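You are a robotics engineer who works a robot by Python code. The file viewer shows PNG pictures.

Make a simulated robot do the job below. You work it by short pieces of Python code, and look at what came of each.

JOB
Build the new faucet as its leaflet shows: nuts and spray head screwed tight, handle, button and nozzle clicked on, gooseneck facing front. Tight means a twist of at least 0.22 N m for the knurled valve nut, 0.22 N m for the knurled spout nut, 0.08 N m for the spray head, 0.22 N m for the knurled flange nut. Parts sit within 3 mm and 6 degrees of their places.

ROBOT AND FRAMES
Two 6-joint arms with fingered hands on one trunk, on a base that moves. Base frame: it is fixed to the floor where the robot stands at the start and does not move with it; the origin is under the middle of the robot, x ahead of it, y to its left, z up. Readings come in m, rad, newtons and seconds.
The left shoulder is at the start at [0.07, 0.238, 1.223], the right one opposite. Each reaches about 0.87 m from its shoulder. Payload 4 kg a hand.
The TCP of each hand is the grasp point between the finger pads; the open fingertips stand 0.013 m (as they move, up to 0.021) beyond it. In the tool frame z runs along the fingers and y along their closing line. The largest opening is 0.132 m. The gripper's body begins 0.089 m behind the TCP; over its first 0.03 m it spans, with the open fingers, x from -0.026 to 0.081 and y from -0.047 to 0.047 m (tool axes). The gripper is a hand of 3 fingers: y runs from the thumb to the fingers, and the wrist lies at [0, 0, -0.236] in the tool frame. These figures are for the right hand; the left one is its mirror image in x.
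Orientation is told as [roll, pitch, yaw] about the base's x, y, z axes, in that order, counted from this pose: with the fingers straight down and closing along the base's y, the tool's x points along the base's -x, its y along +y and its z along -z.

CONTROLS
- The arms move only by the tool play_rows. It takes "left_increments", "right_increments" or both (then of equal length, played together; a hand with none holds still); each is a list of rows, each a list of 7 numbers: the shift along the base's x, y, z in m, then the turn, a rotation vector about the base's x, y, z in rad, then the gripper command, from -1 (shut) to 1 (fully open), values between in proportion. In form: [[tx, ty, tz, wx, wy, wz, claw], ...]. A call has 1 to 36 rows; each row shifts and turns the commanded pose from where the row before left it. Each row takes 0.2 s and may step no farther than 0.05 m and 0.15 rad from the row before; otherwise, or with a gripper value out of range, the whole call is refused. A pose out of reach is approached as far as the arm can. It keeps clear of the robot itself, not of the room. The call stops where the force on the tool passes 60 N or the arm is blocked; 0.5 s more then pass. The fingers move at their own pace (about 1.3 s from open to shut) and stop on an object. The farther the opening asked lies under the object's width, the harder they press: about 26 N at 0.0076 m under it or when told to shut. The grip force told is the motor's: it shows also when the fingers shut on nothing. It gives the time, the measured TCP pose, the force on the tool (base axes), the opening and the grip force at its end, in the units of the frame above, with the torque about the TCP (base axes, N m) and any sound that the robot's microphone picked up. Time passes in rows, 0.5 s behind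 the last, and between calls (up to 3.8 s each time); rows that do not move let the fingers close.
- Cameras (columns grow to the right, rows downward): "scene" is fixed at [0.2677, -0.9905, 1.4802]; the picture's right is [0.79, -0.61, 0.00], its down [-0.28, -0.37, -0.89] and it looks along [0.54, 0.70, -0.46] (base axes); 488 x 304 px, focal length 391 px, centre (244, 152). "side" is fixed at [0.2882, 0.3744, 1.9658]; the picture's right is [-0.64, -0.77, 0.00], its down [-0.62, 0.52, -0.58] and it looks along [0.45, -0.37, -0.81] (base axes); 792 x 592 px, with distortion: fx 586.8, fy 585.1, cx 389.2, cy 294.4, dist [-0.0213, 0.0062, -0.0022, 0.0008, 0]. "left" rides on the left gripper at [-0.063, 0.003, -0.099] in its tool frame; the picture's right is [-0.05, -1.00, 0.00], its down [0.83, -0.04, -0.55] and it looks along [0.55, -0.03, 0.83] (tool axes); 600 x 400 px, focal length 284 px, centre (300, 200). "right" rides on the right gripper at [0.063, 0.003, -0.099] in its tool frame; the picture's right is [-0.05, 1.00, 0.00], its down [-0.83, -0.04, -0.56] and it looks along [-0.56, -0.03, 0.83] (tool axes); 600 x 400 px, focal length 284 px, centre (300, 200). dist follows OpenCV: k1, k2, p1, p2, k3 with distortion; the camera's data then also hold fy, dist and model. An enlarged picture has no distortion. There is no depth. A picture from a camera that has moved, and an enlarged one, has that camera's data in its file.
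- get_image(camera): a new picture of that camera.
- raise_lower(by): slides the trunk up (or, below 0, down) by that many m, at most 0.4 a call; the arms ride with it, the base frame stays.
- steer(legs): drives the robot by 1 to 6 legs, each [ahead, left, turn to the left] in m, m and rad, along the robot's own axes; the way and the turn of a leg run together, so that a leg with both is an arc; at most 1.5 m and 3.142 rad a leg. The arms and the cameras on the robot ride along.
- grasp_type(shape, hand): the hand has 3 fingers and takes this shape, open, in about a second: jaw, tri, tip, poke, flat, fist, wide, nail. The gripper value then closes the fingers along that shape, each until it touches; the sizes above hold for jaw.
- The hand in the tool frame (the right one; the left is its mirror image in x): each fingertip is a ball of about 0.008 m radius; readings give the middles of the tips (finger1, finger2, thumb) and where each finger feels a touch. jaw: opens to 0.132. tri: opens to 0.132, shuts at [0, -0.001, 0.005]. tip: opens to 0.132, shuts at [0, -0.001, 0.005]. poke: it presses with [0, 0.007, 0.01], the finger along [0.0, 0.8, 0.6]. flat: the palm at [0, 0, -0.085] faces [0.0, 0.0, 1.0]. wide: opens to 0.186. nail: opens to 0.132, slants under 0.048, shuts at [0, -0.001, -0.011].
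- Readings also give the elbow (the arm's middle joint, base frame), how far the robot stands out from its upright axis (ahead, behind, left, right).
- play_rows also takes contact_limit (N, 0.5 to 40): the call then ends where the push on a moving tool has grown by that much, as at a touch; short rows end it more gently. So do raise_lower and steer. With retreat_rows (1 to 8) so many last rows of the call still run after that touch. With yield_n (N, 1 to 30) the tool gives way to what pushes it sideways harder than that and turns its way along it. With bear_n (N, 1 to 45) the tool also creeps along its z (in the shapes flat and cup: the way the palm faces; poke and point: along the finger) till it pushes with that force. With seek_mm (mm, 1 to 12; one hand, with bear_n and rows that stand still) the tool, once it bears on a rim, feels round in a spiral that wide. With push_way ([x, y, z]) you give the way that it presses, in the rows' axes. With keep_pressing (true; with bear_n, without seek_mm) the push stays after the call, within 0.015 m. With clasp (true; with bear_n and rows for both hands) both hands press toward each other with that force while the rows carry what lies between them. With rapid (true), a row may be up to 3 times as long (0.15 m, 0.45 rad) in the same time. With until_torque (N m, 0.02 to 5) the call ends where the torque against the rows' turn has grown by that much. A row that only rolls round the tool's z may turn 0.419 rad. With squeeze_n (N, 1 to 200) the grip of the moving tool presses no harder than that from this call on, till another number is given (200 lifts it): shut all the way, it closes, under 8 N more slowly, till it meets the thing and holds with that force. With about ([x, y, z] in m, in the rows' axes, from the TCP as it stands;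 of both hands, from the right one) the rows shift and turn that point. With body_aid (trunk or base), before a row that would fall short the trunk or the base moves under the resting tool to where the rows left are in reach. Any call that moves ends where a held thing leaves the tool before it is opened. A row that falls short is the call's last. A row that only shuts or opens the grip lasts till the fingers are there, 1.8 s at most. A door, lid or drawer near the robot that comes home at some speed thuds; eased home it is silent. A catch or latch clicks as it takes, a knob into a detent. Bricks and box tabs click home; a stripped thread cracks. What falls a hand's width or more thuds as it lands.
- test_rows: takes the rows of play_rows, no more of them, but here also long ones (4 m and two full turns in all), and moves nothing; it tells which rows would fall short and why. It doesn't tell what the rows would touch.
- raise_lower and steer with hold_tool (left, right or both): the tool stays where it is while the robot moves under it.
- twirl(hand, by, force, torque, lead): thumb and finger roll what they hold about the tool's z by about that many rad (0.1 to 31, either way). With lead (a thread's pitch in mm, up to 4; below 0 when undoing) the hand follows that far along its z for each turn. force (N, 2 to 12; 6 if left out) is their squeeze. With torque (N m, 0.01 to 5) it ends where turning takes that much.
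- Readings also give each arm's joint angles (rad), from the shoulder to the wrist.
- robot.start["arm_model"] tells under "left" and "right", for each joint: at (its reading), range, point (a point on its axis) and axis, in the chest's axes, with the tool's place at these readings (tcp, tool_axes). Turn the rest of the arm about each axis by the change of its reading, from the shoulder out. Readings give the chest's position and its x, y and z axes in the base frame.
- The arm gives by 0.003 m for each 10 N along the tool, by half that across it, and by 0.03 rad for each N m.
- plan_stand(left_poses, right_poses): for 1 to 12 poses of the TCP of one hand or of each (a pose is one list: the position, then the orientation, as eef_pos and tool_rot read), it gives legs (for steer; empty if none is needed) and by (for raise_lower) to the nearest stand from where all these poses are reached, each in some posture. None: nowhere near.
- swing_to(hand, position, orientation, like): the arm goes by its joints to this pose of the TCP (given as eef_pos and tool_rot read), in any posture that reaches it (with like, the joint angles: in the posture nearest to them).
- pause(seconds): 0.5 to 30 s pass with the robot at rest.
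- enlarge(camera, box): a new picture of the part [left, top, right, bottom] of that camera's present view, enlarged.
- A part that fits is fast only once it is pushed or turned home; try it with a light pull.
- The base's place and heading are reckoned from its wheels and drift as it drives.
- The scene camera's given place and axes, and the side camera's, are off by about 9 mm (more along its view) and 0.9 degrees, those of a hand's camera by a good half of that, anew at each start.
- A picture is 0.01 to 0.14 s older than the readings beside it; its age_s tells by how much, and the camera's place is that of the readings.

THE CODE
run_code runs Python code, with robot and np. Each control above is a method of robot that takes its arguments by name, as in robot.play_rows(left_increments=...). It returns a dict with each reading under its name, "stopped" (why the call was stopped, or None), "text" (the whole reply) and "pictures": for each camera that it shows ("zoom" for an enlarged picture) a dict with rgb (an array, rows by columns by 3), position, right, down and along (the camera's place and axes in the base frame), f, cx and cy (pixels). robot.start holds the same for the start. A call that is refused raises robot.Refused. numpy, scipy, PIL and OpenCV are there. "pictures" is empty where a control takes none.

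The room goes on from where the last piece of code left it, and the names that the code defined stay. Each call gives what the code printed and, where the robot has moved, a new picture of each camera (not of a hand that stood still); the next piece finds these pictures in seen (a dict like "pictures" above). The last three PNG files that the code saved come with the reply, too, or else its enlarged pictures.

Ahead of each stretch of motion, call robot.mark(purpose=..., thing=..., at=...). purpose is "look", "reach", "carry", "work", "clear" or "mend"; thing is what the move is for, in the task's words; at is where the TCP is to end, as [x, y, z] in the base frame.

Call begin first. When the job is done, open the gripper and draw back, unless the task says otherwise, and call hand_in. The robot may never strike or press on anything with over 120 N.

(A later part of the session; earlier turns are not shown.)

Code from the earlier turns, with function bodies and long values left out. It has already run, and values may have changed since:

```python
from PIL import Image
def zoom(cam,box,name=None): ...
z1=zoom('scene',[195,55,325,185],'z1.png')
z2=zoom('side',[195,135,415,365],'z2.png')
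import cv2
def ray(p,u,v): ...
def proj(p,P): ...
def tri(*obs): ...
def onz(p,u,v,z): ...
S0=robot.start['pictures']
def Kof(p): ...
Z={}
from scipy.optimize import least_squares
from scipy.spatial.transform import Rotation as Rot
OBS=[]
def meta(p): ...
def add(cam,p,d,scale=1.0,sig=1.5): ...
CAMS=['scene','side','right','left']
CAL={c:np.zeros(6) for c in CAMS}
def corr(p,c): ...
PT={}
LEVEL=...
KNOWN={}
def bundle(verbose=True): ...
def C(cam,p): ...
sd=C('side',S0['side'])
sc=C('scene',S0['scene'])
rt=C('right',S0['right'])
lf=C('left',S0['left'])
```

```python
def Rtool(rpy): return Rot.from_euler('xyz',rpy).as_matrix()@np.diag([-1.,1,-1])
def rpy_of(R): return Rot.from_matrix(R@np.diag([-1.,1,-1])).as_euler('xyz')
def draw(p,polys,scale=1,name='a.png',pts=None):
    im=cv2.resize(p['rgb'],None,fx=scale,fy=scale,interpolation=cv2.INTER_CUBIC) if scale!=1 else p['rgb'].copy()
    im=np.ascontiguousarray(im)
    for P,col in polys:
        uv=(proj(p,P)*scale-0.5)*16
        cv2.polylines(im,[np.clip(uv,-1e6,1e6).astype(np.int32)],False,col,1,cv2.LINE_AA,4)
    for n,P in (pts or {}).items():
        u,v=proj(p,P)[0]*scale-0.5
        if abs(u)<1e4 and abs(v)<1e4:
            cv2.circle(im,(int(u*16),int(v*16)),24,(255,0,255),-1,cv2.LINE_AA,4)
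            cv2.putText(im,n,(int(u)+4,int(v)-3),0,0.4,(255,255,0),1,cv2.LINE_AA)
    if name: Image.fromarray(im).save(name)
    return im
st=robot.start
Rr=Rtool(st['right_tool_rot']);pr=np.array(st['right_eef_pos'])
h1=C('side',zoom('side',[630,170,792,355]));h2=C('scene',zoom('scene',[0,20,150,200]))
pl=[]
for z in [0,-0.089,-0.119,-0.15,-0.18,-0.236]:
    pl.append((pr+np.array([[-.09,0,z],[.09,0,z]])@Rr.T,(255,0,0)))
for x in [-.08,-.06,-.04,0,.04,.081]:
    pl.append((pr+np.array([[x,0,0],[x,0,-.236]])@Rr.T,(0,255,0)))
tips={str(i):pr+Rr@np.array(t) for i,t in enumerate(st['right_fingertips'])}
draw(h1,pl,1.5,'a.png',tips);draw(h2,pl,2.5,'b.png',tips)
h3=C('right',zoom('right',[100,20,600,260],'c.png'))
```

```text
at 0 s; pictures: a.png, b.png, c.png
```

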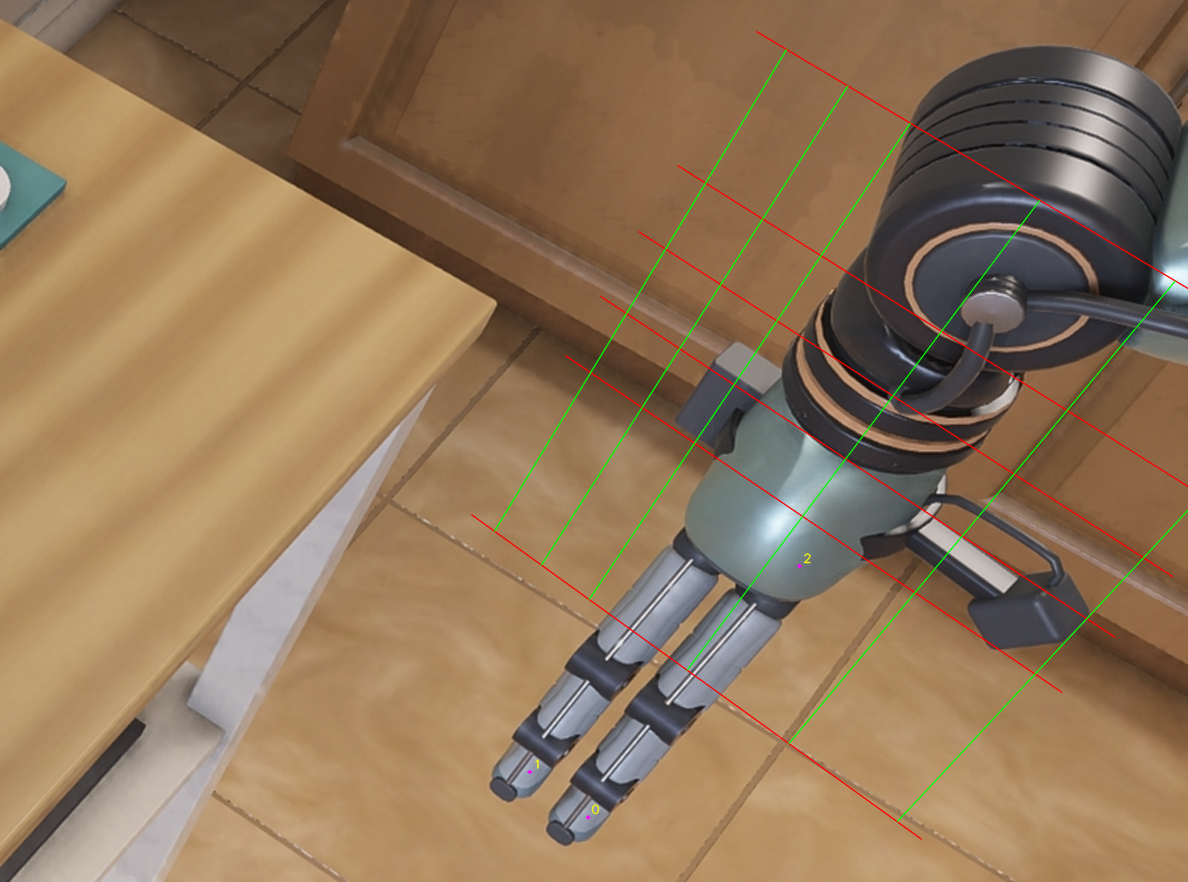

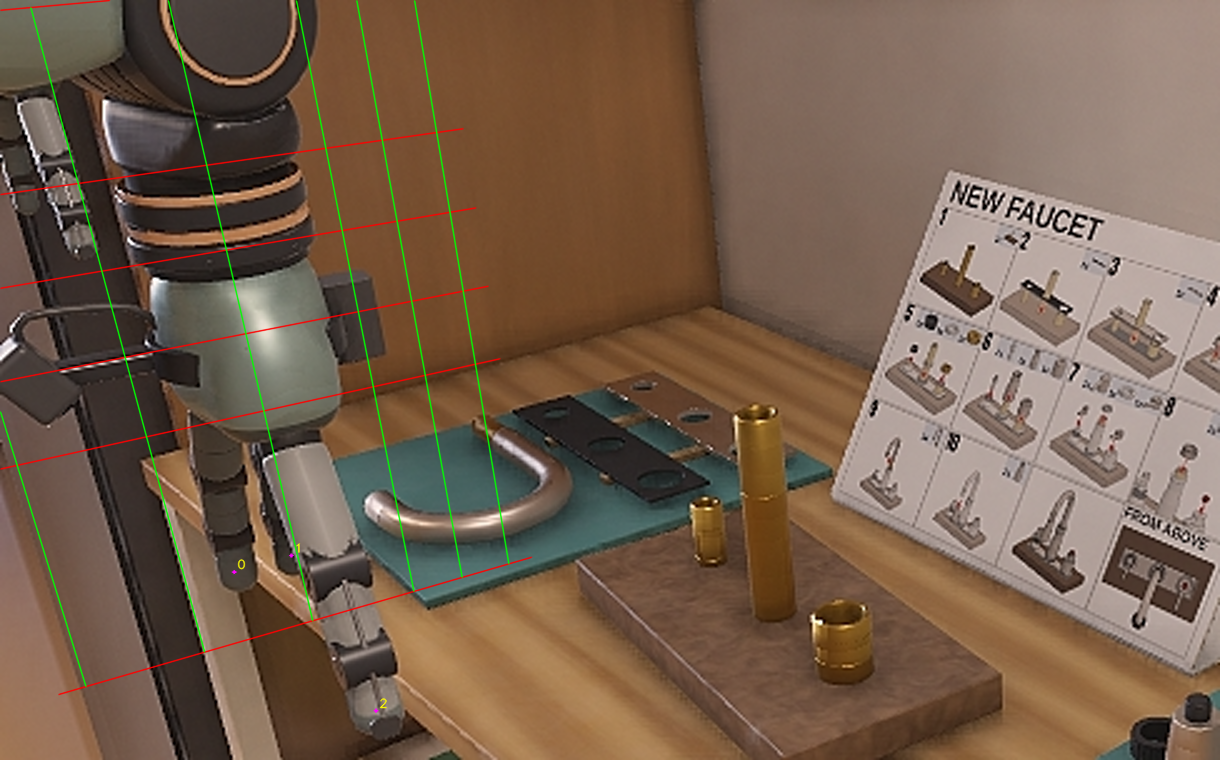

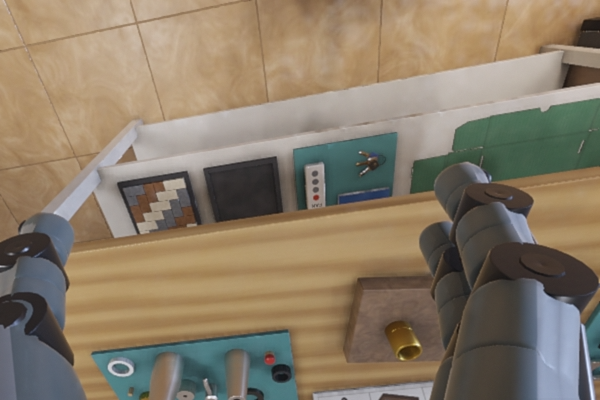

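```python
e0=np.array([0.609,-0.764]);e1=np.array([0.4435,0.6147])
tv=(e1-e0)/np.linalg.norm(e1-e0);nv=np.array([tv[1],-tv[0]]);print(tv,nv,np.arctan2(nv[1],nv[0]))
def depth(P): return (np.array(P)[:2]-e0)@nv
for uv in [(134,120),(142,124),(542,46),(542,53)]:
    P=onz(h3,*uv,0.0);print(uv,P,depth(P))
for uv in [(133,146),(562,52),(98,168),(595,85)]:
    print(uv,[ (z,round(float(depth(onz(h3,*uv,z))),3)) for z in [0.1,0.15,0.2,0.3,0.4,0.5,0.6]])
for uv in [(567,392),(563,388)]:
    P=onz(sd,*uv,0.0);print(uv,P,depth(P))
for uv in [(495/1.5,303/1.5)]: print(onz(h1,*uv,0.86))
AM=st['arm_model']
def fk(hand,q,full=False):
    m=AM[hand];R=np.eye(3);t=np.zeros(3);pts=[];axs=[]
    for i in range(7):
        p=R@np.array(m['point'][i])+t;a=R@np.array(m['axis'][i]);pts.append(p);axs.append(a)
        if i==2: continue
        Ri=Rot.from_rotvec(a/np.linalg.norm(a)*(q[i]-m['at'][i])).as_matrix()
        R=Ri@R;t=Ri@(t-p)+p
    P=R@np.array(m['tcp'])+t;T=R@np.array(m['tool_axes']).T
    return (P,T,pts,axs) if full else (P,T)
def ik(hand,P,T,q0,it=60):
    q=np.array(q0,float);rg=np.array(AM[hand]['range'])
    for _ in range(it):
        p,R,pts,axs=fk(hand,q,True)
        e=np.concatenate([P-p,0.3*Rot.from_matrix(T@R.T).as_rotvec()])
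        if np.linalg.norm(e)<2e-4: break
        J=np.array([np.concatenate([np.cross(a,p-pp),0.3*a]) for a,pp in zip(axs,pts)]).T
        dq=J.T@np.linalg.solve(J@J.T+1e-4*np.eye(6),e)
        dq*=min(1,0.4/np.abs(dq).max());q=np.clip(q+dq,rg[:,0],rg[:,1])
    return q,np.linalg.norm(e)
def Rz(a): return Rot.from_euler('z',a).as_matrix()
def tochest(stand,P,T):
    x,y,h,z=stand
    return Rz(-h)@(np.array(P)-[x,y,z]),Rz(-h)@T
for h in ['left','right']:
    p,R,pts,axs=fk(h,AM[h]['at'],True);print(np.linalg.norm(pts[3]-pts[1]),np.linalg.norm(pts[5]-pts[3]))
    print(np.array(fk(h,np.zeros(7),True)[2]))
for n in ['pump','snut','dome','flange']:
    r=robot.plan_stand(right_poses=[list(PT[n][:2])+[PT[n][2]-0.005,0,0,0]]);print(n,r['text'] if r else r)
r=robot.plan_stand(right_poses=[list(PT[n][:2])+[PT[n][2]-0.005,0,0,0] for n in ['pump','snut','dome','flange','w2','btn','PL','PM','PR']]);print(r)
```

```text
[-0.1192  0.9929] [0.9929 0.1192] 0.11946896720353611
(134, 120) [ 0.6201 -0.7633  0.    ] 0.011104392390628205
(142, 124) [ 0.6356 -0.7374  0.    ] 0.029613419204558938
(542, 46) [0.4596 0.6045 0.    ] 0.014730756590337053
(542, 53) [0.4799 0.6133 0.    ] 0.03599221455326323
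(133, 146) [(0.1, 0.074), (0.15, 0.061), (0.2, 0.047), (0.3, 0.02), (0.4, -0.007), (0.5, -0.035), (0.6, -0.062)]
(562, 52) [(0.1, 0.021), (0.15, 0.01), (0.2, -0.001), (0.3, -0.024), (0.4, -0.047), (0.5, -0.069), (0.6, -0.092)]
(98, 168) [(0.1, 0.13), (0.15, 0.114), (0.2, 0.098), (0.3, 0.066), (0.4, 0.034), (0.5, 0.002), (0.6, -0.03)]
(595, 85) [(0.1, 0.137), (0.15, 0.121), (0.2, 0.105), (0.3, 0.072), (0.4, 0.039), (0.5, 0.007), (0.6, -0.026)]
(567, 392) [ 0.6094 -0.7529  0.    ] 0.0017304300397328082
(563, 388) [ 0.6297 -0.7543  0.    ] 0.021754209255372605
[ 0.6145 -0.7702  0.86  ]
0.3219248514793476 0.3169290930160878
[[ 0.068   0.168   0.0005]
 [ 0.068   0.2378  0.0005]
 [ 0.0681  0.2379 -0.0957]
 [ 0.0984  0.2378 -0.32  ]
 [ 0.0686  0.2379 -0.421 ]
 [ 0.0689  0.2379 -0.6355]
 [ 0.069   0.2379 -0.6905]]
0.3219260163453709 0.3168783993900499
[[ 0.068  -0.1678  0.0006]
 [ 0.068  -0.2376  0.0006]
 [ 0.0682 -0.2375 -0.0955]
 [ 0.0985 -0.2376 -0.3199]
 [ 0.0687 -0.2376 -0.4208]
 [ 0.0691 -0.2376 -0.6354]
 [ 0.0692 -0.2376 -0.6904]]
pump legs: None
by: None
snut legs: None
by: None
dome legs: None
by: None
flange legs: [[0.225, -0.225, 0.0], [0.0, 0.0, 1.047]]
by: 0.0
{'stopped': None, 'text': 'legs: None\nby: None', 'legs': None, 'by': None, 'pictures': {}}
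at 0 s; pictures: scene, side
```

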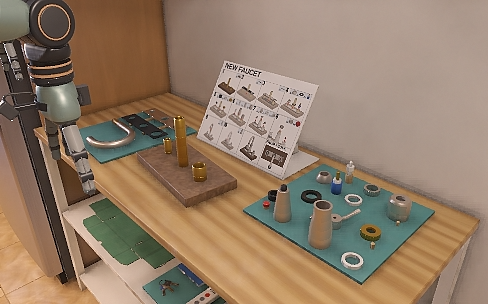

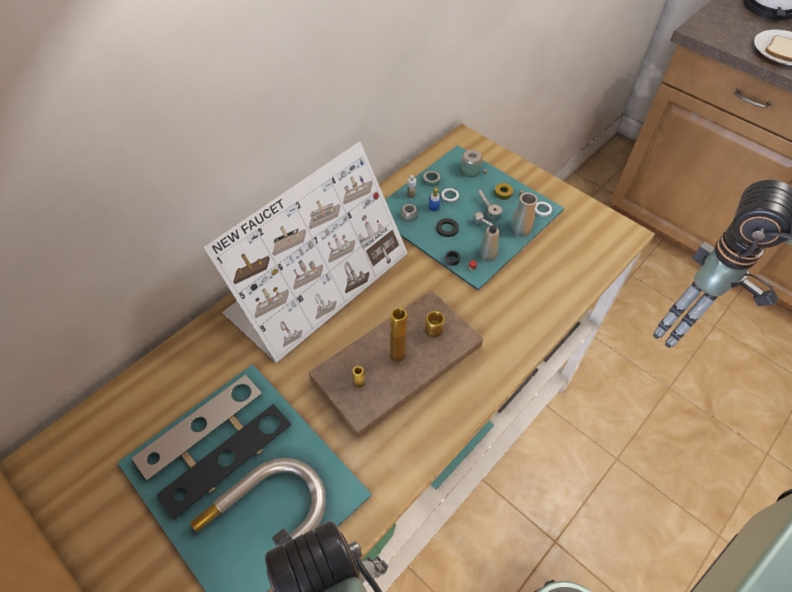

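```python
def ortho(p,z,x0,x1,y0,y1,res=0.001,grid=0.05,name=None):
    # top-down view: up = +x, right = -y
    xs=np.arange(x1,x0,-res)-res/2;ys=np.arange(y1,y0,-res)-res/2
    X,Y=np.meshgrid(xs,ys,indexing='ij')
    uv=proj(p,np.stack([X.ravel(),Y.ravel(),np.full(X.size,z)],1)).reshape(*X.shape,2).astype(np.float32)-0.5
    im=cv2.remap(p['rgb'],uv[...,0],uv[...,1],cv2.INTER_CUBIC)
    if grid:
        ov=im.copy()
        for g in np.arange(np.ceil(x0/grid)*grid,x1,grid):
            r=int(round((x1-g)/res-0.5));cv2.line(ov,(0,r),(im.shape[1],r),(255,255,0),1);cv2.putText(im,'%.3f'%g,(2,r-2),0,0.4,(255,255,255),1,cv2.LINE_AA)
        for g in np.arange(np.ceil(y0/grid)*grid,y1,grid):
            c=int(round((y1-g)/res-0.5));cv2.line(ov,(c,0),(c,im.shape[0]),(255,255,0),1);cv2.putText(im,'%.3f'%g,(c+2,12),0,0.4,(255,255,255),1,cv2.LINE_AA)
        im=cv2.addWeighted(im,0.7,ov,0.3,0)
    if name: Image.fromarray(im).save(name)
    return im
hb=C('left',zoom('left',[300,60,490,230]))
ims=[ortho(hb,z,-0.32,0.32,-0.3,0.3) for z in (0.08,0.2,0.25)]
Image.fromarray(np.hstack(ims)).save('a.png')
hb2=C('side',zoom('side',[500,520,700,592]))
ims=[ortho(hb2,z,-0.32,0.32,-0.3,0.3) for z in (0.08,0.2,0.25)]
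Image.fromarray(np.hstack(ims)).save('b.png')
```

```text
at 0 s; pictures: a.png, b.png
```

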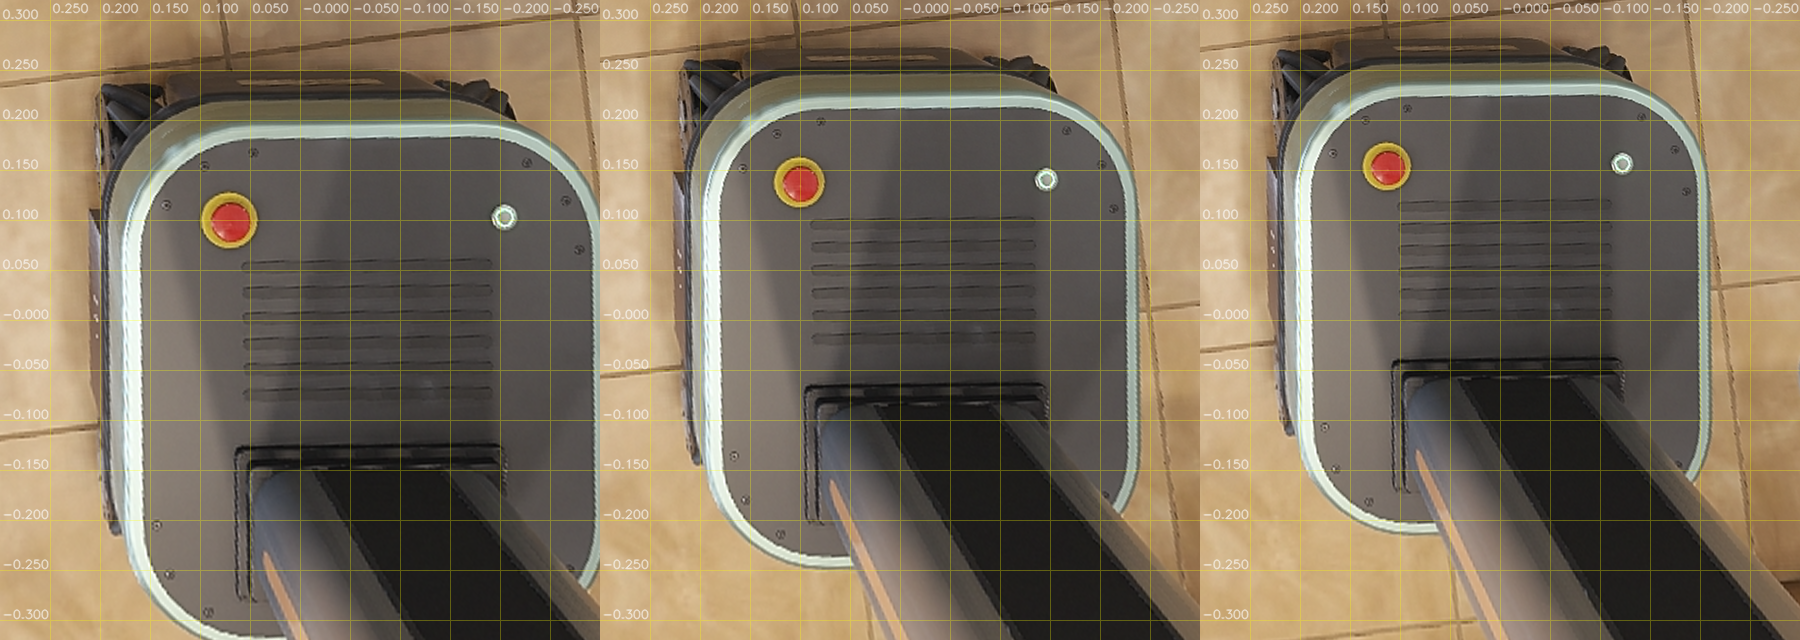

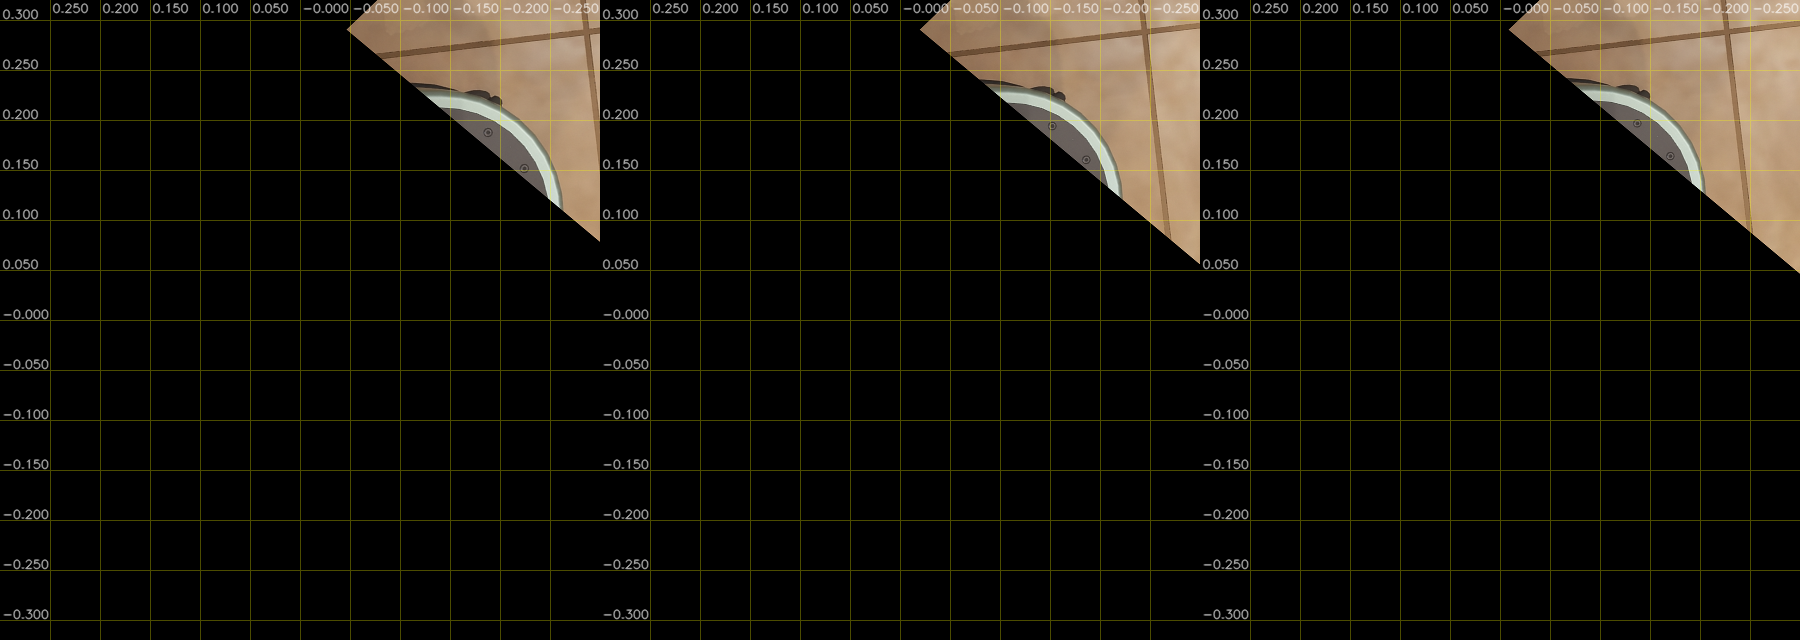

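```python
for h in ['left','right']:
    p,R,pts,axs=fk(h,np.zeros(7),True);print(np.array(axs).round(2).tolist(),p,R.round(2).tolist())
Z0={h:fk(h,np.zeros(7),True) for h in ['left','right']}
def rv(a,t):
    a=np.array(a,float);K=np.array([[0,-a[2],a[1]],[a[2],0,-a[0]],[-a[1],a[0],0]]);return np.eye(3)+np.sin(t)*K+(1-np.cos(t))*K@K
def wrap(a): return (a+np.pi)%(2*np.pi)-np.pi
def aik(hand,P,T,margin=0.0):
    sgn=1 if hand=='left' else -1
    S=np.array([0.068,sgn*0.2377,0.0006]);W=P-0.2364*T[:,2]-S
    ax=np.round(np.array(Z0[hand][3]));R0=np.round(Z0[hand][1]);rg=np.array(AM[hand]['range'])
    u=np.array([0.0304,0.3205]);f=np.array([-0.0295,0.3155]);lu,lf=np.linalg.norm(u),np.linalg.norm(f)
    D=np.linalg.norm(W);c=(D*D-lu*lu-lf*lf)/(2*lu*lf)
    if abs(c)>1: return []
    e=np.arccos(c)+np.arctan2(*u)-np.arctan2(*f)
    a=u[0]+f[0]*np.cos(e)+f[1]*np.sin(e);b=u[1]+f[1]*np.cos(e)-f[0]*np.sin(e)
    s=sgn*W[1]/b
    if abs(s)>1: return []
    out=[]
    for q2 in (np.arcsin(s),np.pi-np.arcsin(s)):
        q1=wrap(np.arctan2(W[0],-W[2])-np.arctan2(a,b*np.cos(q2)))
        R3=rv(ax[0],q1)@rv(ax[1],q2)@rv(ax[3],e)
        M=R3.T@T@R0.T
        E=Rot.from_matrix(M).as_euler('ZYZ')
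        for (A,B,Cc) in (E,(E[0]+np.pi,-E[1],E[2]+np.pi)):
            q=np.array([q1,q2,0,e,wrap(A*ax[4][2]),B*ax[5][1],wrap(Cc*ax[6][2])])
            m=np.minimum(q-rg[:,0],rg[:,1]-q);m[2]=9
            if m.min()>=margin: out.append(q)
    return out
for h in ['left','right']:
    print(aik(h,*fk(h,AM[h]['at'])),AM[h]['at'])
def mkstand(theta,s,z,gap=0.02):
    ext=0.24*np.cos(theta)+0.205*abs(np.sin(theta))
    o=np.array([0.5173,0.0])+tv*s+nv*(0.01-gap-ext)
    return (o[0],o[1],0.1195+theta,z)
def tiltR(az,tilt,roll=0):
    # fingers lean toward azimuth az by tilt; roll 0: right camera under/behind the hand
    return Rz(az)@Rot.from_euler('y',-tilt).as_matrix()@np.diag([-1.,1,-1])@Rz(roll)
GP={'pump':0.92,'snut':0.878,'dome':0.905,'flange':0.878,'cart':0.895,'w1':0.875,'rub':0.875,'vnut':0.877,'handle':0.885,'noz':0.885,'fnut':0.877,'btn':0.88,'body':0.955,'w2':0.875}
TG={n:np.array([*PT[n][:2],z]) for n,z in GP.items()}
TG.update({'PLlo':np.array([*PT['PL'][:2],0.91]),'PLhi':np.array([*PT['PL'][:2],1.0]),'PMhi':np.array([*PT['PM'][:2],1.08]),'PRlo':np.array([*PT['PR'][:2],0.92]),'PRhi':np.array([*PT['PR'][:2],1.02])})
def mintilt(stand,P,hand='right',branch=None):
    sh=np.array([stand[0],stand[1],0])+Rz(stand[2])@np.array([0.068,-0.2377 if hand=='right' else .2377,0])
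    az=np.arctan2(P[1]-sh[1],P[0]-sh[0])
    for t in range(0,60,3):
        for da in ([0] if t==0 else [0,.4,-.4,.8,-.8,1.3,-1.3]):
            for roll in (0,1.5):
                ss=[q for q in aik(hand,*tochest(stand,P,tiltR(az+da,np.radians(t),roll)),0.03) if q[3]>0.42 and (branch is None or (q[1]<np.pi/2)==(branch==0))]
                if ss: return t
    return 99
print(list(TG))
for th in (0,15,30,45,60):
    for sS in (-0.25,-0.35,-0.45):
        for z in (1.2,1.3):
            t=np.radians(th);s=sS+0.2377*np.cos(t)-0.068*np.sin(t)
            stn=mkstand(t,s,z)
            print(th,sS,z,' '.join('%2d'%mintilt(stn,P,branch=0) for P in TG.values()))
```

```text
[[0.0, -1.0, 0.0], [1.0, 0.0, 0.0], [0.0, 0.0, 0.0], [-0.0, -1.0, 0.0], [-0.0, -0.0, 1.0], [0.0, -1.0, -0.0], [-0.0, 0.0, 1.0]] [ 0.0693  0.2379 -0.8719] [[-0.0, 1.0, 0.0], [1.0, 0.0, -0.0], [-0.0, 0.0, -1.0]]
[[0.0, -1.0, 0.0], [-1.0, 0.0, -0.0], [0.0, 0.0, 0.0], [-0.0, -1.0, 0.0], [0.0, 0.0, -1.0], [-0.0, -1.0, -0.0], [0.0, 0.0, -1.0]] [ 0.0695 -0.2376 -0.8718] [[0.0, 1.0, 0.0], [1.0, -0.0, 0.0], [0.0, 0.0, -1.0]]
[array([-0.0346,  2.5555,  0.    ,  1.9727,  2.5077, -1.2029,  1.8048]), array([-0.0346,  2.5555,  0.    ,  1.9727, -0.6339,  1.2029, -1.3368])] [-0.03805, 2.55726, 0.0, 1.97257, -0.63251, 1.20096, -1.33745]
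[array([ 0.0904,  2.4272,  0.    ,  2.0692,  2.394 , -1.2843, -1.2387]), array([ 0.0904,  2.4272,  0.    ,  2.0692, -0.7476,  1.2843,  1.9029])] [0.08692, 2.42897, 0.0, 2.06891, -0.74648, 1.28212, 1.90223]
['pump', 'snut', 'dome', 'flange', 'cart', 'w1', 'rub', 'vnut', 'handle', 'noz', 'fnut', 'btn', 'body', 'w2', 'PLlo', 'PLhi', 'PMhi', 'PRlo', 'PRhi']
0 -0.25 1.2 30 42 39 18 12 18  0  9  0  0 12 12  9  0 57 99 57 36 42
0 -0.25 1.3 39 99 51 24 18 27  0 15  0  0  0  0  0  0 39 57 51 15 36
0 -0.35 1.2 24 30 24 12  6  9  0  0  6  6 18 21 12  0 99 99 99 45 54
0 -0.35 1.3 30 42 30 21 12 15  0  3  0  0  0  3  3  0 99 99 99 30 45
0 -0.45 1.2 24 24 15 12  6  6  0  0 12 12 12 21 21  6 99 99 99 99 99
0 -0.45 1.3 27 33 21 21  9 12  0  0  0  0  0  0 12  0 99 99 99 48 99
15 -0.25 1.2 27 36 33 12  9 15  0  6  0  0  3  0  3  0 36 45 45 24 30
15 -0.25 1.3 33 51 45 21 15 21  0 12  0  0  0  0  0  0  9 33 39 15 24
15 -0.35 1.2 21 27 21  9  3  6  0  0  0  3 12  9  0  0 39 45 54 33 42
15 -0.35 1.3 27 36 27 15  9 12  0  0  0  0  0  0  0  0 24 36 45  9 33
15 -0.45 1.2 18 21 12  9  3  3  3  0  6  9 18 18  6  0 45 48 57 39 51
15 -0.45 1.3 24 30 18 15  6  9  0  0  0  0  0  3  0  0 54 45 48 21 39
30 -0.25 1.2 21 27 27  6  3  9  0  3 15  3  0 18 99 42 21 39 33  9 15
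30 -0.25 1.3 24 39 36 12  9 15  0  6  0  0  0  0 39 21  6 21 27  6  9
30 -0.35 1.2 15 18 15  3  0  0  0  0  6  0  0  0 99 42 18 36 45 24 30
30 -0.35 1.3 18 27 21  9  3  6  0  0  0  0  0  0 30 24  0 15 36 15 24
30 -0.45 1.2 12 15  6  3  0  0  3  0  0  0  9  9 36 30  6  6 48 27 42
30 -0.45 1.3 18 21 12  9  0  3  0  0  0  0  0  0 12 18  3  6 36  9 27
45 -0.25 1.2 12 21 21  0  0  3 30 42 54 48 36 99 99 99 21 30 21  6  9
45 -0.25 1.3 15 27 24  3  0  6  9  0 36 30 21 33 99 48  9 21 15  0  6
45 -0.35 1.2  6 12  6  0  0  0 12 45 99 39 15 27 99 99 21 33 36 12 18
45 -0.35 1.3  9 18 12  0  0  0  0 24 30 21  0 15 99 48  0 18 27  6 12
45 -0.45 1.2  3  6  0  0  0  0  0 36 33 18  0  0 99 99  0 21 42 24 30
45 -0.45 1.3  9 12  3  0  0  0  0 21 18  3  0  0 39 42  0  0 30 12 24
60 -0.25 1.2  6 99 99 36 54 51 99 99 99 99 99 99 99 99 12 18  6 99 99
60 -0.25 1.3  6 15 24  0 33 21 42 45 57 54 45 51 99 99  3 12  0 18 99
60 -0.35 1.2  9  0 48 21 42 48 48 99 99 99 42 99 99 99 18 27 24  0  3
60 -0.35 1.3  0  6  3  0 24 27 33 51 54 48 30 33 99 99  3 18 18  0  0
60 -0.45 1.2  0  0 48  0 24 36 30 99 99 48 21 27 99 99  9 27 36 15 21
60 -0.45 1.3  0  0 27  0  6 15 15 48 42 36  6 15 99 57  0  3 27  6 15
at 0 s; pictures: none, as the robot has not moved
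```

```python
def mintilt2(stand,P,hand='right',branch=0,zs=(1.12,1.2,1.27,1.34,1.41,1.48)):
    sh=np.array([stand[0],stand[1],0])+Rz(stand[2])@np.array([0.068,-0.2377 if hand=='right' else .2377,0])
    az=np.arctan2(P[1]-sh[1],P[0]-sh[0])
    for t in range(0,45,3):
        for da in ([0] if t==0 else [0,.5,-.5,1.1,-1.1]):
            zz=[z for z in zs if any(q[3]>0.42 and (branch is None or (q[1]<np.pi/2)==(branch==0)) for q in aik(hand,*tochest((*stand[:3],z),P,tiltR(az+da,np.radians(t),0)),0.03))]
            if zz: return t,zz
    return 99,[]
print('          ',' '.join('%5s'%n[:5] for n in TG))
for th in (20,30,40,50):
    for sS in (-0.3,-0.35,-0.4,-0.45):
        t=np.radians(th);s=sS+0.2377*np.cos(t)-0.068*np.sin(t)
        stn=mkstand(t,s,1.2)
        print('R',th,'%.2f'%sS,' '.join('%5d'%mintilt2(stn,P)[0] for P in TG.values()))
for th in (10,0,-10,-20,-30):
    for sS in (-0.3,-0.35,-0.4,-0.45):
        t=np.radians(th);s=sS-0.2377*np.cos(t)-0.068*np.sin(t)
        stn=mkstand(t,s,1.2)
        print('L',th,'%.2f'%sS,' '.join('%5d'%mintilt2(stn,P,'left')[0] for P in TG.values()))
```

```text
pump  snut  dome flang  cart    w1   rub  vnut handl   noz  fnut   btn  body    w2  PLlo  PLhi  PMhi  PRlo  PRhi
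R 20 -0.30    21    27    24     9     3     6     0     0     0     0     0     0     0     0     0     3     3     0     0
R 20 -0.35    18    21    18     6     0     3     0     0     0     0     0     0     0     0     6     9     3     0     0
R 20 -0.40    18    18    15     6     0     0     0     0     0     0     0     0     0     0    15    18    12     0     0
R 20 -0.45    18    18     9     6     0     0     0     0     0     0     0     0     0     0    27    27    18     0     0
R 30 -0.30    18    21    21     3     0     3     0     0     0     0     0     0     0     0     0     0     9     0     0
R 30 -0.35    15    18    15     3     0     0     0     0     0     0     0     0     0     0     0     0     3     0     0
R 30 -0.40    12    15     9     3     0     0     0     0     0     0     0     0     0     0     0     0     0     0     0
R 30 -0.45    12    12     6     3     0     0     0     0     0     0     0     0     0     0     6     3     0     0     0
R 40 -0.30    12    15    15     0     0     0     0     0     0     0     0     0    12     0     0     0     9     0     0
R 40 -0.35     9    12     9     0     0     0     0     0     0     0     0     0     9     0     0     0     6     0     0
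R 40 -0.40     9     9     3     0     0     0     0     0     0     0     0     0     0     0     0     0     3     0     0
R 40 -0.45     6     6     0     0     0     0     0     0     0     0     0     0     0     0     0     0     0     0     0
R 50 -0.30     6     9    12     0     0     0     0     3     0     0     0     0    30     0     0     0     6     0     0
R 50 -0.35     3     6     3     0     0     0     0     0     0     0     0     0    27     0     0     0     6     0     0
R 50 -0.40     3     3     0     0     0     0     0     0     0     0     0     0    21     0     0     0     6     0     0
R 50 -0.45     0     0     0     0     0     0     0     0     0     0     0     0    15     0     0     0     0     0     0
L 10 -0.30    99    99    99    33    33    39     9    99    33    21     0     0    33    99     0     0     0     0     0
L 10 -0.35    99    99    99    30    24    33     6    99    18     9     0     0    24    99     0     0     0     0     0
L 10 -0.40    99    99    99    30    24    24     6    30     9     0     0     0    12    33     9     9     0     0     0
L 10 -0.45    99    99    42    30    24    24     6    15     0     0     0     0     0    21    18    18     0     0     0
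L 0 -0.30    27    30    36    12     9    12     0    30     6     0     0     0    21    39     0     0     0     0     0
L 0 -0.35    24    27    27    12     6     9     0    15     0     0     0     0    12    21     0     0     0     0     0
L 0 -0.40    24    24    18    12     6     6     0     0     0     0     0     0     0    12     0     0     0     0     0
L 0 -0.45    21    24    15    12     3     3     0     0     0     0     0     0     0     0     3     3     0     0     0
L -10 -0.30    24    30    27    12     6     9     0     3     0     0     0     0     0    15     0     0     0     0     0
L -10 -0.35    21    24    21     9     3     6     0     0     0     0     0     0     0     3     0     0     0     0     0
L -10 -0.40    21    24    18     9     3     3     0     0     0     0     0     0     0     0     0     0     0     0     0
L -10 -0.45    21    21    12     9     3     3     0     0     0     0     0     0     0     0     3     3     0     0     0
L -20 -0.30    21    27    24     9     3     6     0     0     0     0     0     0     0     0     0     0    15     0     0
L -20 -0.35    18    21    18     6     0     3     0     0     0     0     0     0     0     0     0     0    18     0     0
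L -20 -0.40    18    18    15     6     0     0     0     0     0     0     0     0     0     0     0     0    21     0     0
L -20 -0.45    18    18     9     6     0     0     0     0     0     0     0     0     0     0     0     0    18     0     3
L -30 -0.30    18    21    21     3     0     3     0     0     0     0     0     0     0     0     0    15    36     0    12
L -30 -0.35    15    18    15     3     0     0     0     0     0     0     0     0     0     0     0     0    39     0    21
L -30 -0.40    12    15     9     3     0     0     0     0     0     0     0     0     0     0     3     0    42     0    27
L -30 -0.45    12    12     6     3     0     0     0     0     0     0     0     0     0     0     0     3    42     0    30
at 0 s; pictures: none, as the robot has not moved
```

```python
from scipy.ndimage import map_coordinates, gaussian_filter
FULL={'scene':(488,304),'side':(792,592),'left':(600,400),'right':(600,400)}
BASEPIC=dict(S0)
def zat(cam,P,k=6.0,raw=False):
    p=C(cam,BASEPIC[cam]);u,v=proj(p,P)[0];W,H=FULL[cam];w,h=W/k/2,H/k/2
    u=np.clip(u,w,W-w);v=np.clip(v,h,H-h)
    z=zoom(cam,[float(u-w),float(v-h),float(u+w),float(v+h)]);z['cam']=cam
    return z if raw else C(cam,z)
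def circ(c,r,n=90,ax=None,a0=0,a1=2*np.pi):
    t=np.linspace(a0,a1,n);c=np.array(c,float)
    if ax is None: e1,e2=np.array([1.,0,0]),np.array([0,1.,0])
    else:
        ax=np.array(ax,float)/np.linalg.norm(ax);e1=np.cross([0,1.,0] if abs(ax[1])<.9 else [1.,0,0],ax);e1/=np.linalg.norm(e1);e2=np.cross(ax,e1)
    return c+r*(np.cos(t)[:,None]*e1+np.sin(t)[:,None]*e2)
def edges(p,P,P2,win,sm=1.0,thr=2.0):
    # P: points on curve, P2: points slightly further along the tangent
    if '_f' not in p: p['_f']=gaussian_filter(p['rgb'].astype(np.float32),(sm,sm,0))
    im=p['_f'];uv=proj(p,P);t=proj(p,P2)-uv;t/=np.linalg.norm(t,axis=1)[:,None]+1e-12;n=np.stack([t[:,1],-t[:,0]],1)
    s=np.arange(-win-1,win+1.01,0.25);g=0
    for k in (-1.5,0,1.5):
        X=uv[:,None,:]+s[None,:,None]*n[:,None,:]+k*t[:,None,:]-0.5
        g=g+np.stack([map_coordinates(im[...,c],[X[...,1],X[...,0]],order=1,mode='nearest') for c in range(3)],-1)/3
    d=np.linalg.norm(g[:,4:]-g[:,:-4],axis=-1);ss=s[2:-2]
    i=np.argmax(d*np.exp(-0.5*(ss/(win*1.0))**2),1);ar=np.arange(len(i))
    for _ in range(4):
        ip=np.minimum(i+1,len(ss)-1);im_=np.maximum(i-1,0)
        i=np.where(d[ar,ip]>d[ar,i],ip,np.where(d[ar,im_]>d[ar,i],im_,i))
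    ok=(d[ar,i]>thr)&(i>0)&(i<len(ss)-1)&(uv[:,0]>2)&(uv[:,1]>2)&(uv[:,0]<im.shape[1]-2)&(uv[:,1]<im.shape[0]-2)
    return uv+ss[i][:,None]*n,n,ok,d[ar,i]
def fitmodel(pics,model,x0,free=None,wins=(6,4,2.5,2),prior=None,thr=2.0):
    # model(x,pic) -> (P,P2)
    x=np.array(x0,float);free=list(range(len(x))) if free is None else free
    for win in wins:
        E=[edges(p,*model(x,p),win,thr=thr) for p in pics]
        def res(y):
            xx=x.copy();xx[free]=y
            r=[(((proj(p,model(xx,p)[0])-e[0])*e[1]).sum(1)*np.minimum(1,e[3]/10))[e[2]] for p,e in zip(pics,E)]
            if prior is not None: r.append((xx-np.array(x0))/np.array(prior))
            return np.concatenate(r)
        s=least_squares(res,x[free],loss='cauchy',f_scale=0.6,x_scale=0.001);x[free]=s.x
    return x,float(np.median(np.abs(s.fun))),float(np.mean(np.abs(s.fun)<0.8))
def rings(x,p,n=72):
    t=np.linspace(0,2*np.pi,n,endpoint=False);u=np.stack([np.cos(t),np.sin(t),0*t],1);w=np.stack([-np.sin(t),np.cos(t),0*t],1)
    P=np.concatenate([x[:3]+r*u for r in x[3:]]);return P,P+1e-4*np.tile(w,(len(x)-3,1))
def crop(p,polys,P,half,size=300,label=None):
    uv=proj(p,P)[0];px=half*p['f']/((np.array(P)-p['position'])@p['along']);k=size/(2*px)
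    q=dict(p);q.pop('_f',None);q['f']=p['f']*k;q['cx']=(p['cx']-uv[0])*k+size/2;q['cy']=(p['cy']-uv[1])*k+size/2
    if 'fy' in q: q['fy']=p['fy']*k
    M=np.array([[k,0,(0.5-uv[0])*k+size/2-0.5],[0,k,(0.5-uv[1])*k+size/2-0.5]])
    q['rgb']=cv2.warpAffine(p['rgb'],M,(size,size),flags=cv2.INTER_CUBIC)
    im=draw(q,polys,1,None)
    if label: cv2.putText(im,label,(3,14),0,0.5,(255,255,0),1,cv2.LINE_AA)
    return im
def sheet(ims,cols,name):
    while len(ims)%cols: ims=ims+[np.zeros_like(ims[0])]
    Image.fromarray(np.vstack([np.hstack(ims[i:i+cols]) for i in range(0,len(ims),cols)])).save(name)
R0={'PL':(.008,.012),'PM':(.0125,.016),'PR':(.016,.020),'w1':(.0175,.0245),'w2':(.0175,.0245),'rub':(.0175,.029),'snut':(.0165,.023),'vnut':(.011,.0245),'fnut':(.0125,.018),'flange':(.013,.017),'dome':(.012,.024),'body':(.017,.021),'handle':(.004,.0175),
 'gL':(.014,),'gM':(.018,),'gR':(.022,),'pL':(.014,),'pM':(.018,),'pR':(.022,)}
ZZ={};FIT={};ims=[]
for n,rr in R0.items():
    ZZ[n]=[zat('side',PT[n],raw=True),zat('scene',PT[n],raw=True)]
    ps=[C(z['cam'],z) for z in ZZ[n]]
    x,m,fr=fitmodel(ps[:1],rings,[*PT[n],*rr],free=[0,1]+list(range(3,3+len(rr))))
    FIT[n]=x;print(n,x,round(m,2),round(fr,2))
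    ims+=[crop(p,[(circ(x[:3],r),(255,0,0)) for r in x[3:]],x[:3]-[0,0,.005],0.038,250,n) for p in ps]
sheet(ims[:26],6,'a.png');sheet(ims[26:],6,'b.png')
```

```text
PL [0.7506 0.0667 0.942  0.0078 0.0108] 0.01 0.95
PM [ 0.7484 -0.0348  1.0486  0.0122  0.0147] 0.23 0.98
PR [ 0.7469 -0.1362  0.9368  0.0163  0.0187] 0.01 0.99
w1 [ 1.0349 -0.459   0.8759  0.0163  0.0229] 0.01 1.0
w2 [ 0.8462 -0.6082  0.8759  0.0163  0.0229] 0.0 0.97
rub [ 0.9565 -0.3758  0.8772  0.0164  0.0278] 0.01 0.97
snut [ 1.1101 -0.4622  0.8839  0.0162  0.0219] 0.0 1.0
vnut [ 0.9533 -0.5749  0.8832  0.0114  0.0233] 0.01 1.0
fnut [ 0.876  -0.3166  0.8824  0.0123  0.0179] 0.01 0.97
flange [ 1.0538 -0.3337  0.8907  0.0124  0.0169] 0.01 1.0
dome [ 1.0714 -0.5699  0.9221  0.0118  0.0229] 0.01 0.99
body [ 0.8392 -0.5184  0.9722  0.0165  0.0209] 0.02 1.0
handle [ 0.9131 -0.4976  0.8916  0.0041  0.0169] 0.0 1.0
gL [0.7864 0.4593 0.8796 0.0126] 0.24 0.96
gM [0.7921 0.358  0.8796 0.0165] 0.21 0.94
gR [0.7977 0.2566 0.8796 0.0205] 0.24 0.94
pL [0.8788 0.4655 0.8825 0.0126] 0.23 1.0
pM [0.8845 0.3641 0.8825 0.0165] 0.24 1.0
pR [0.8902 0.2628 0.8825 0.0205] 0.24 0.99
at 0 s; pictures: a.png, b.png
```

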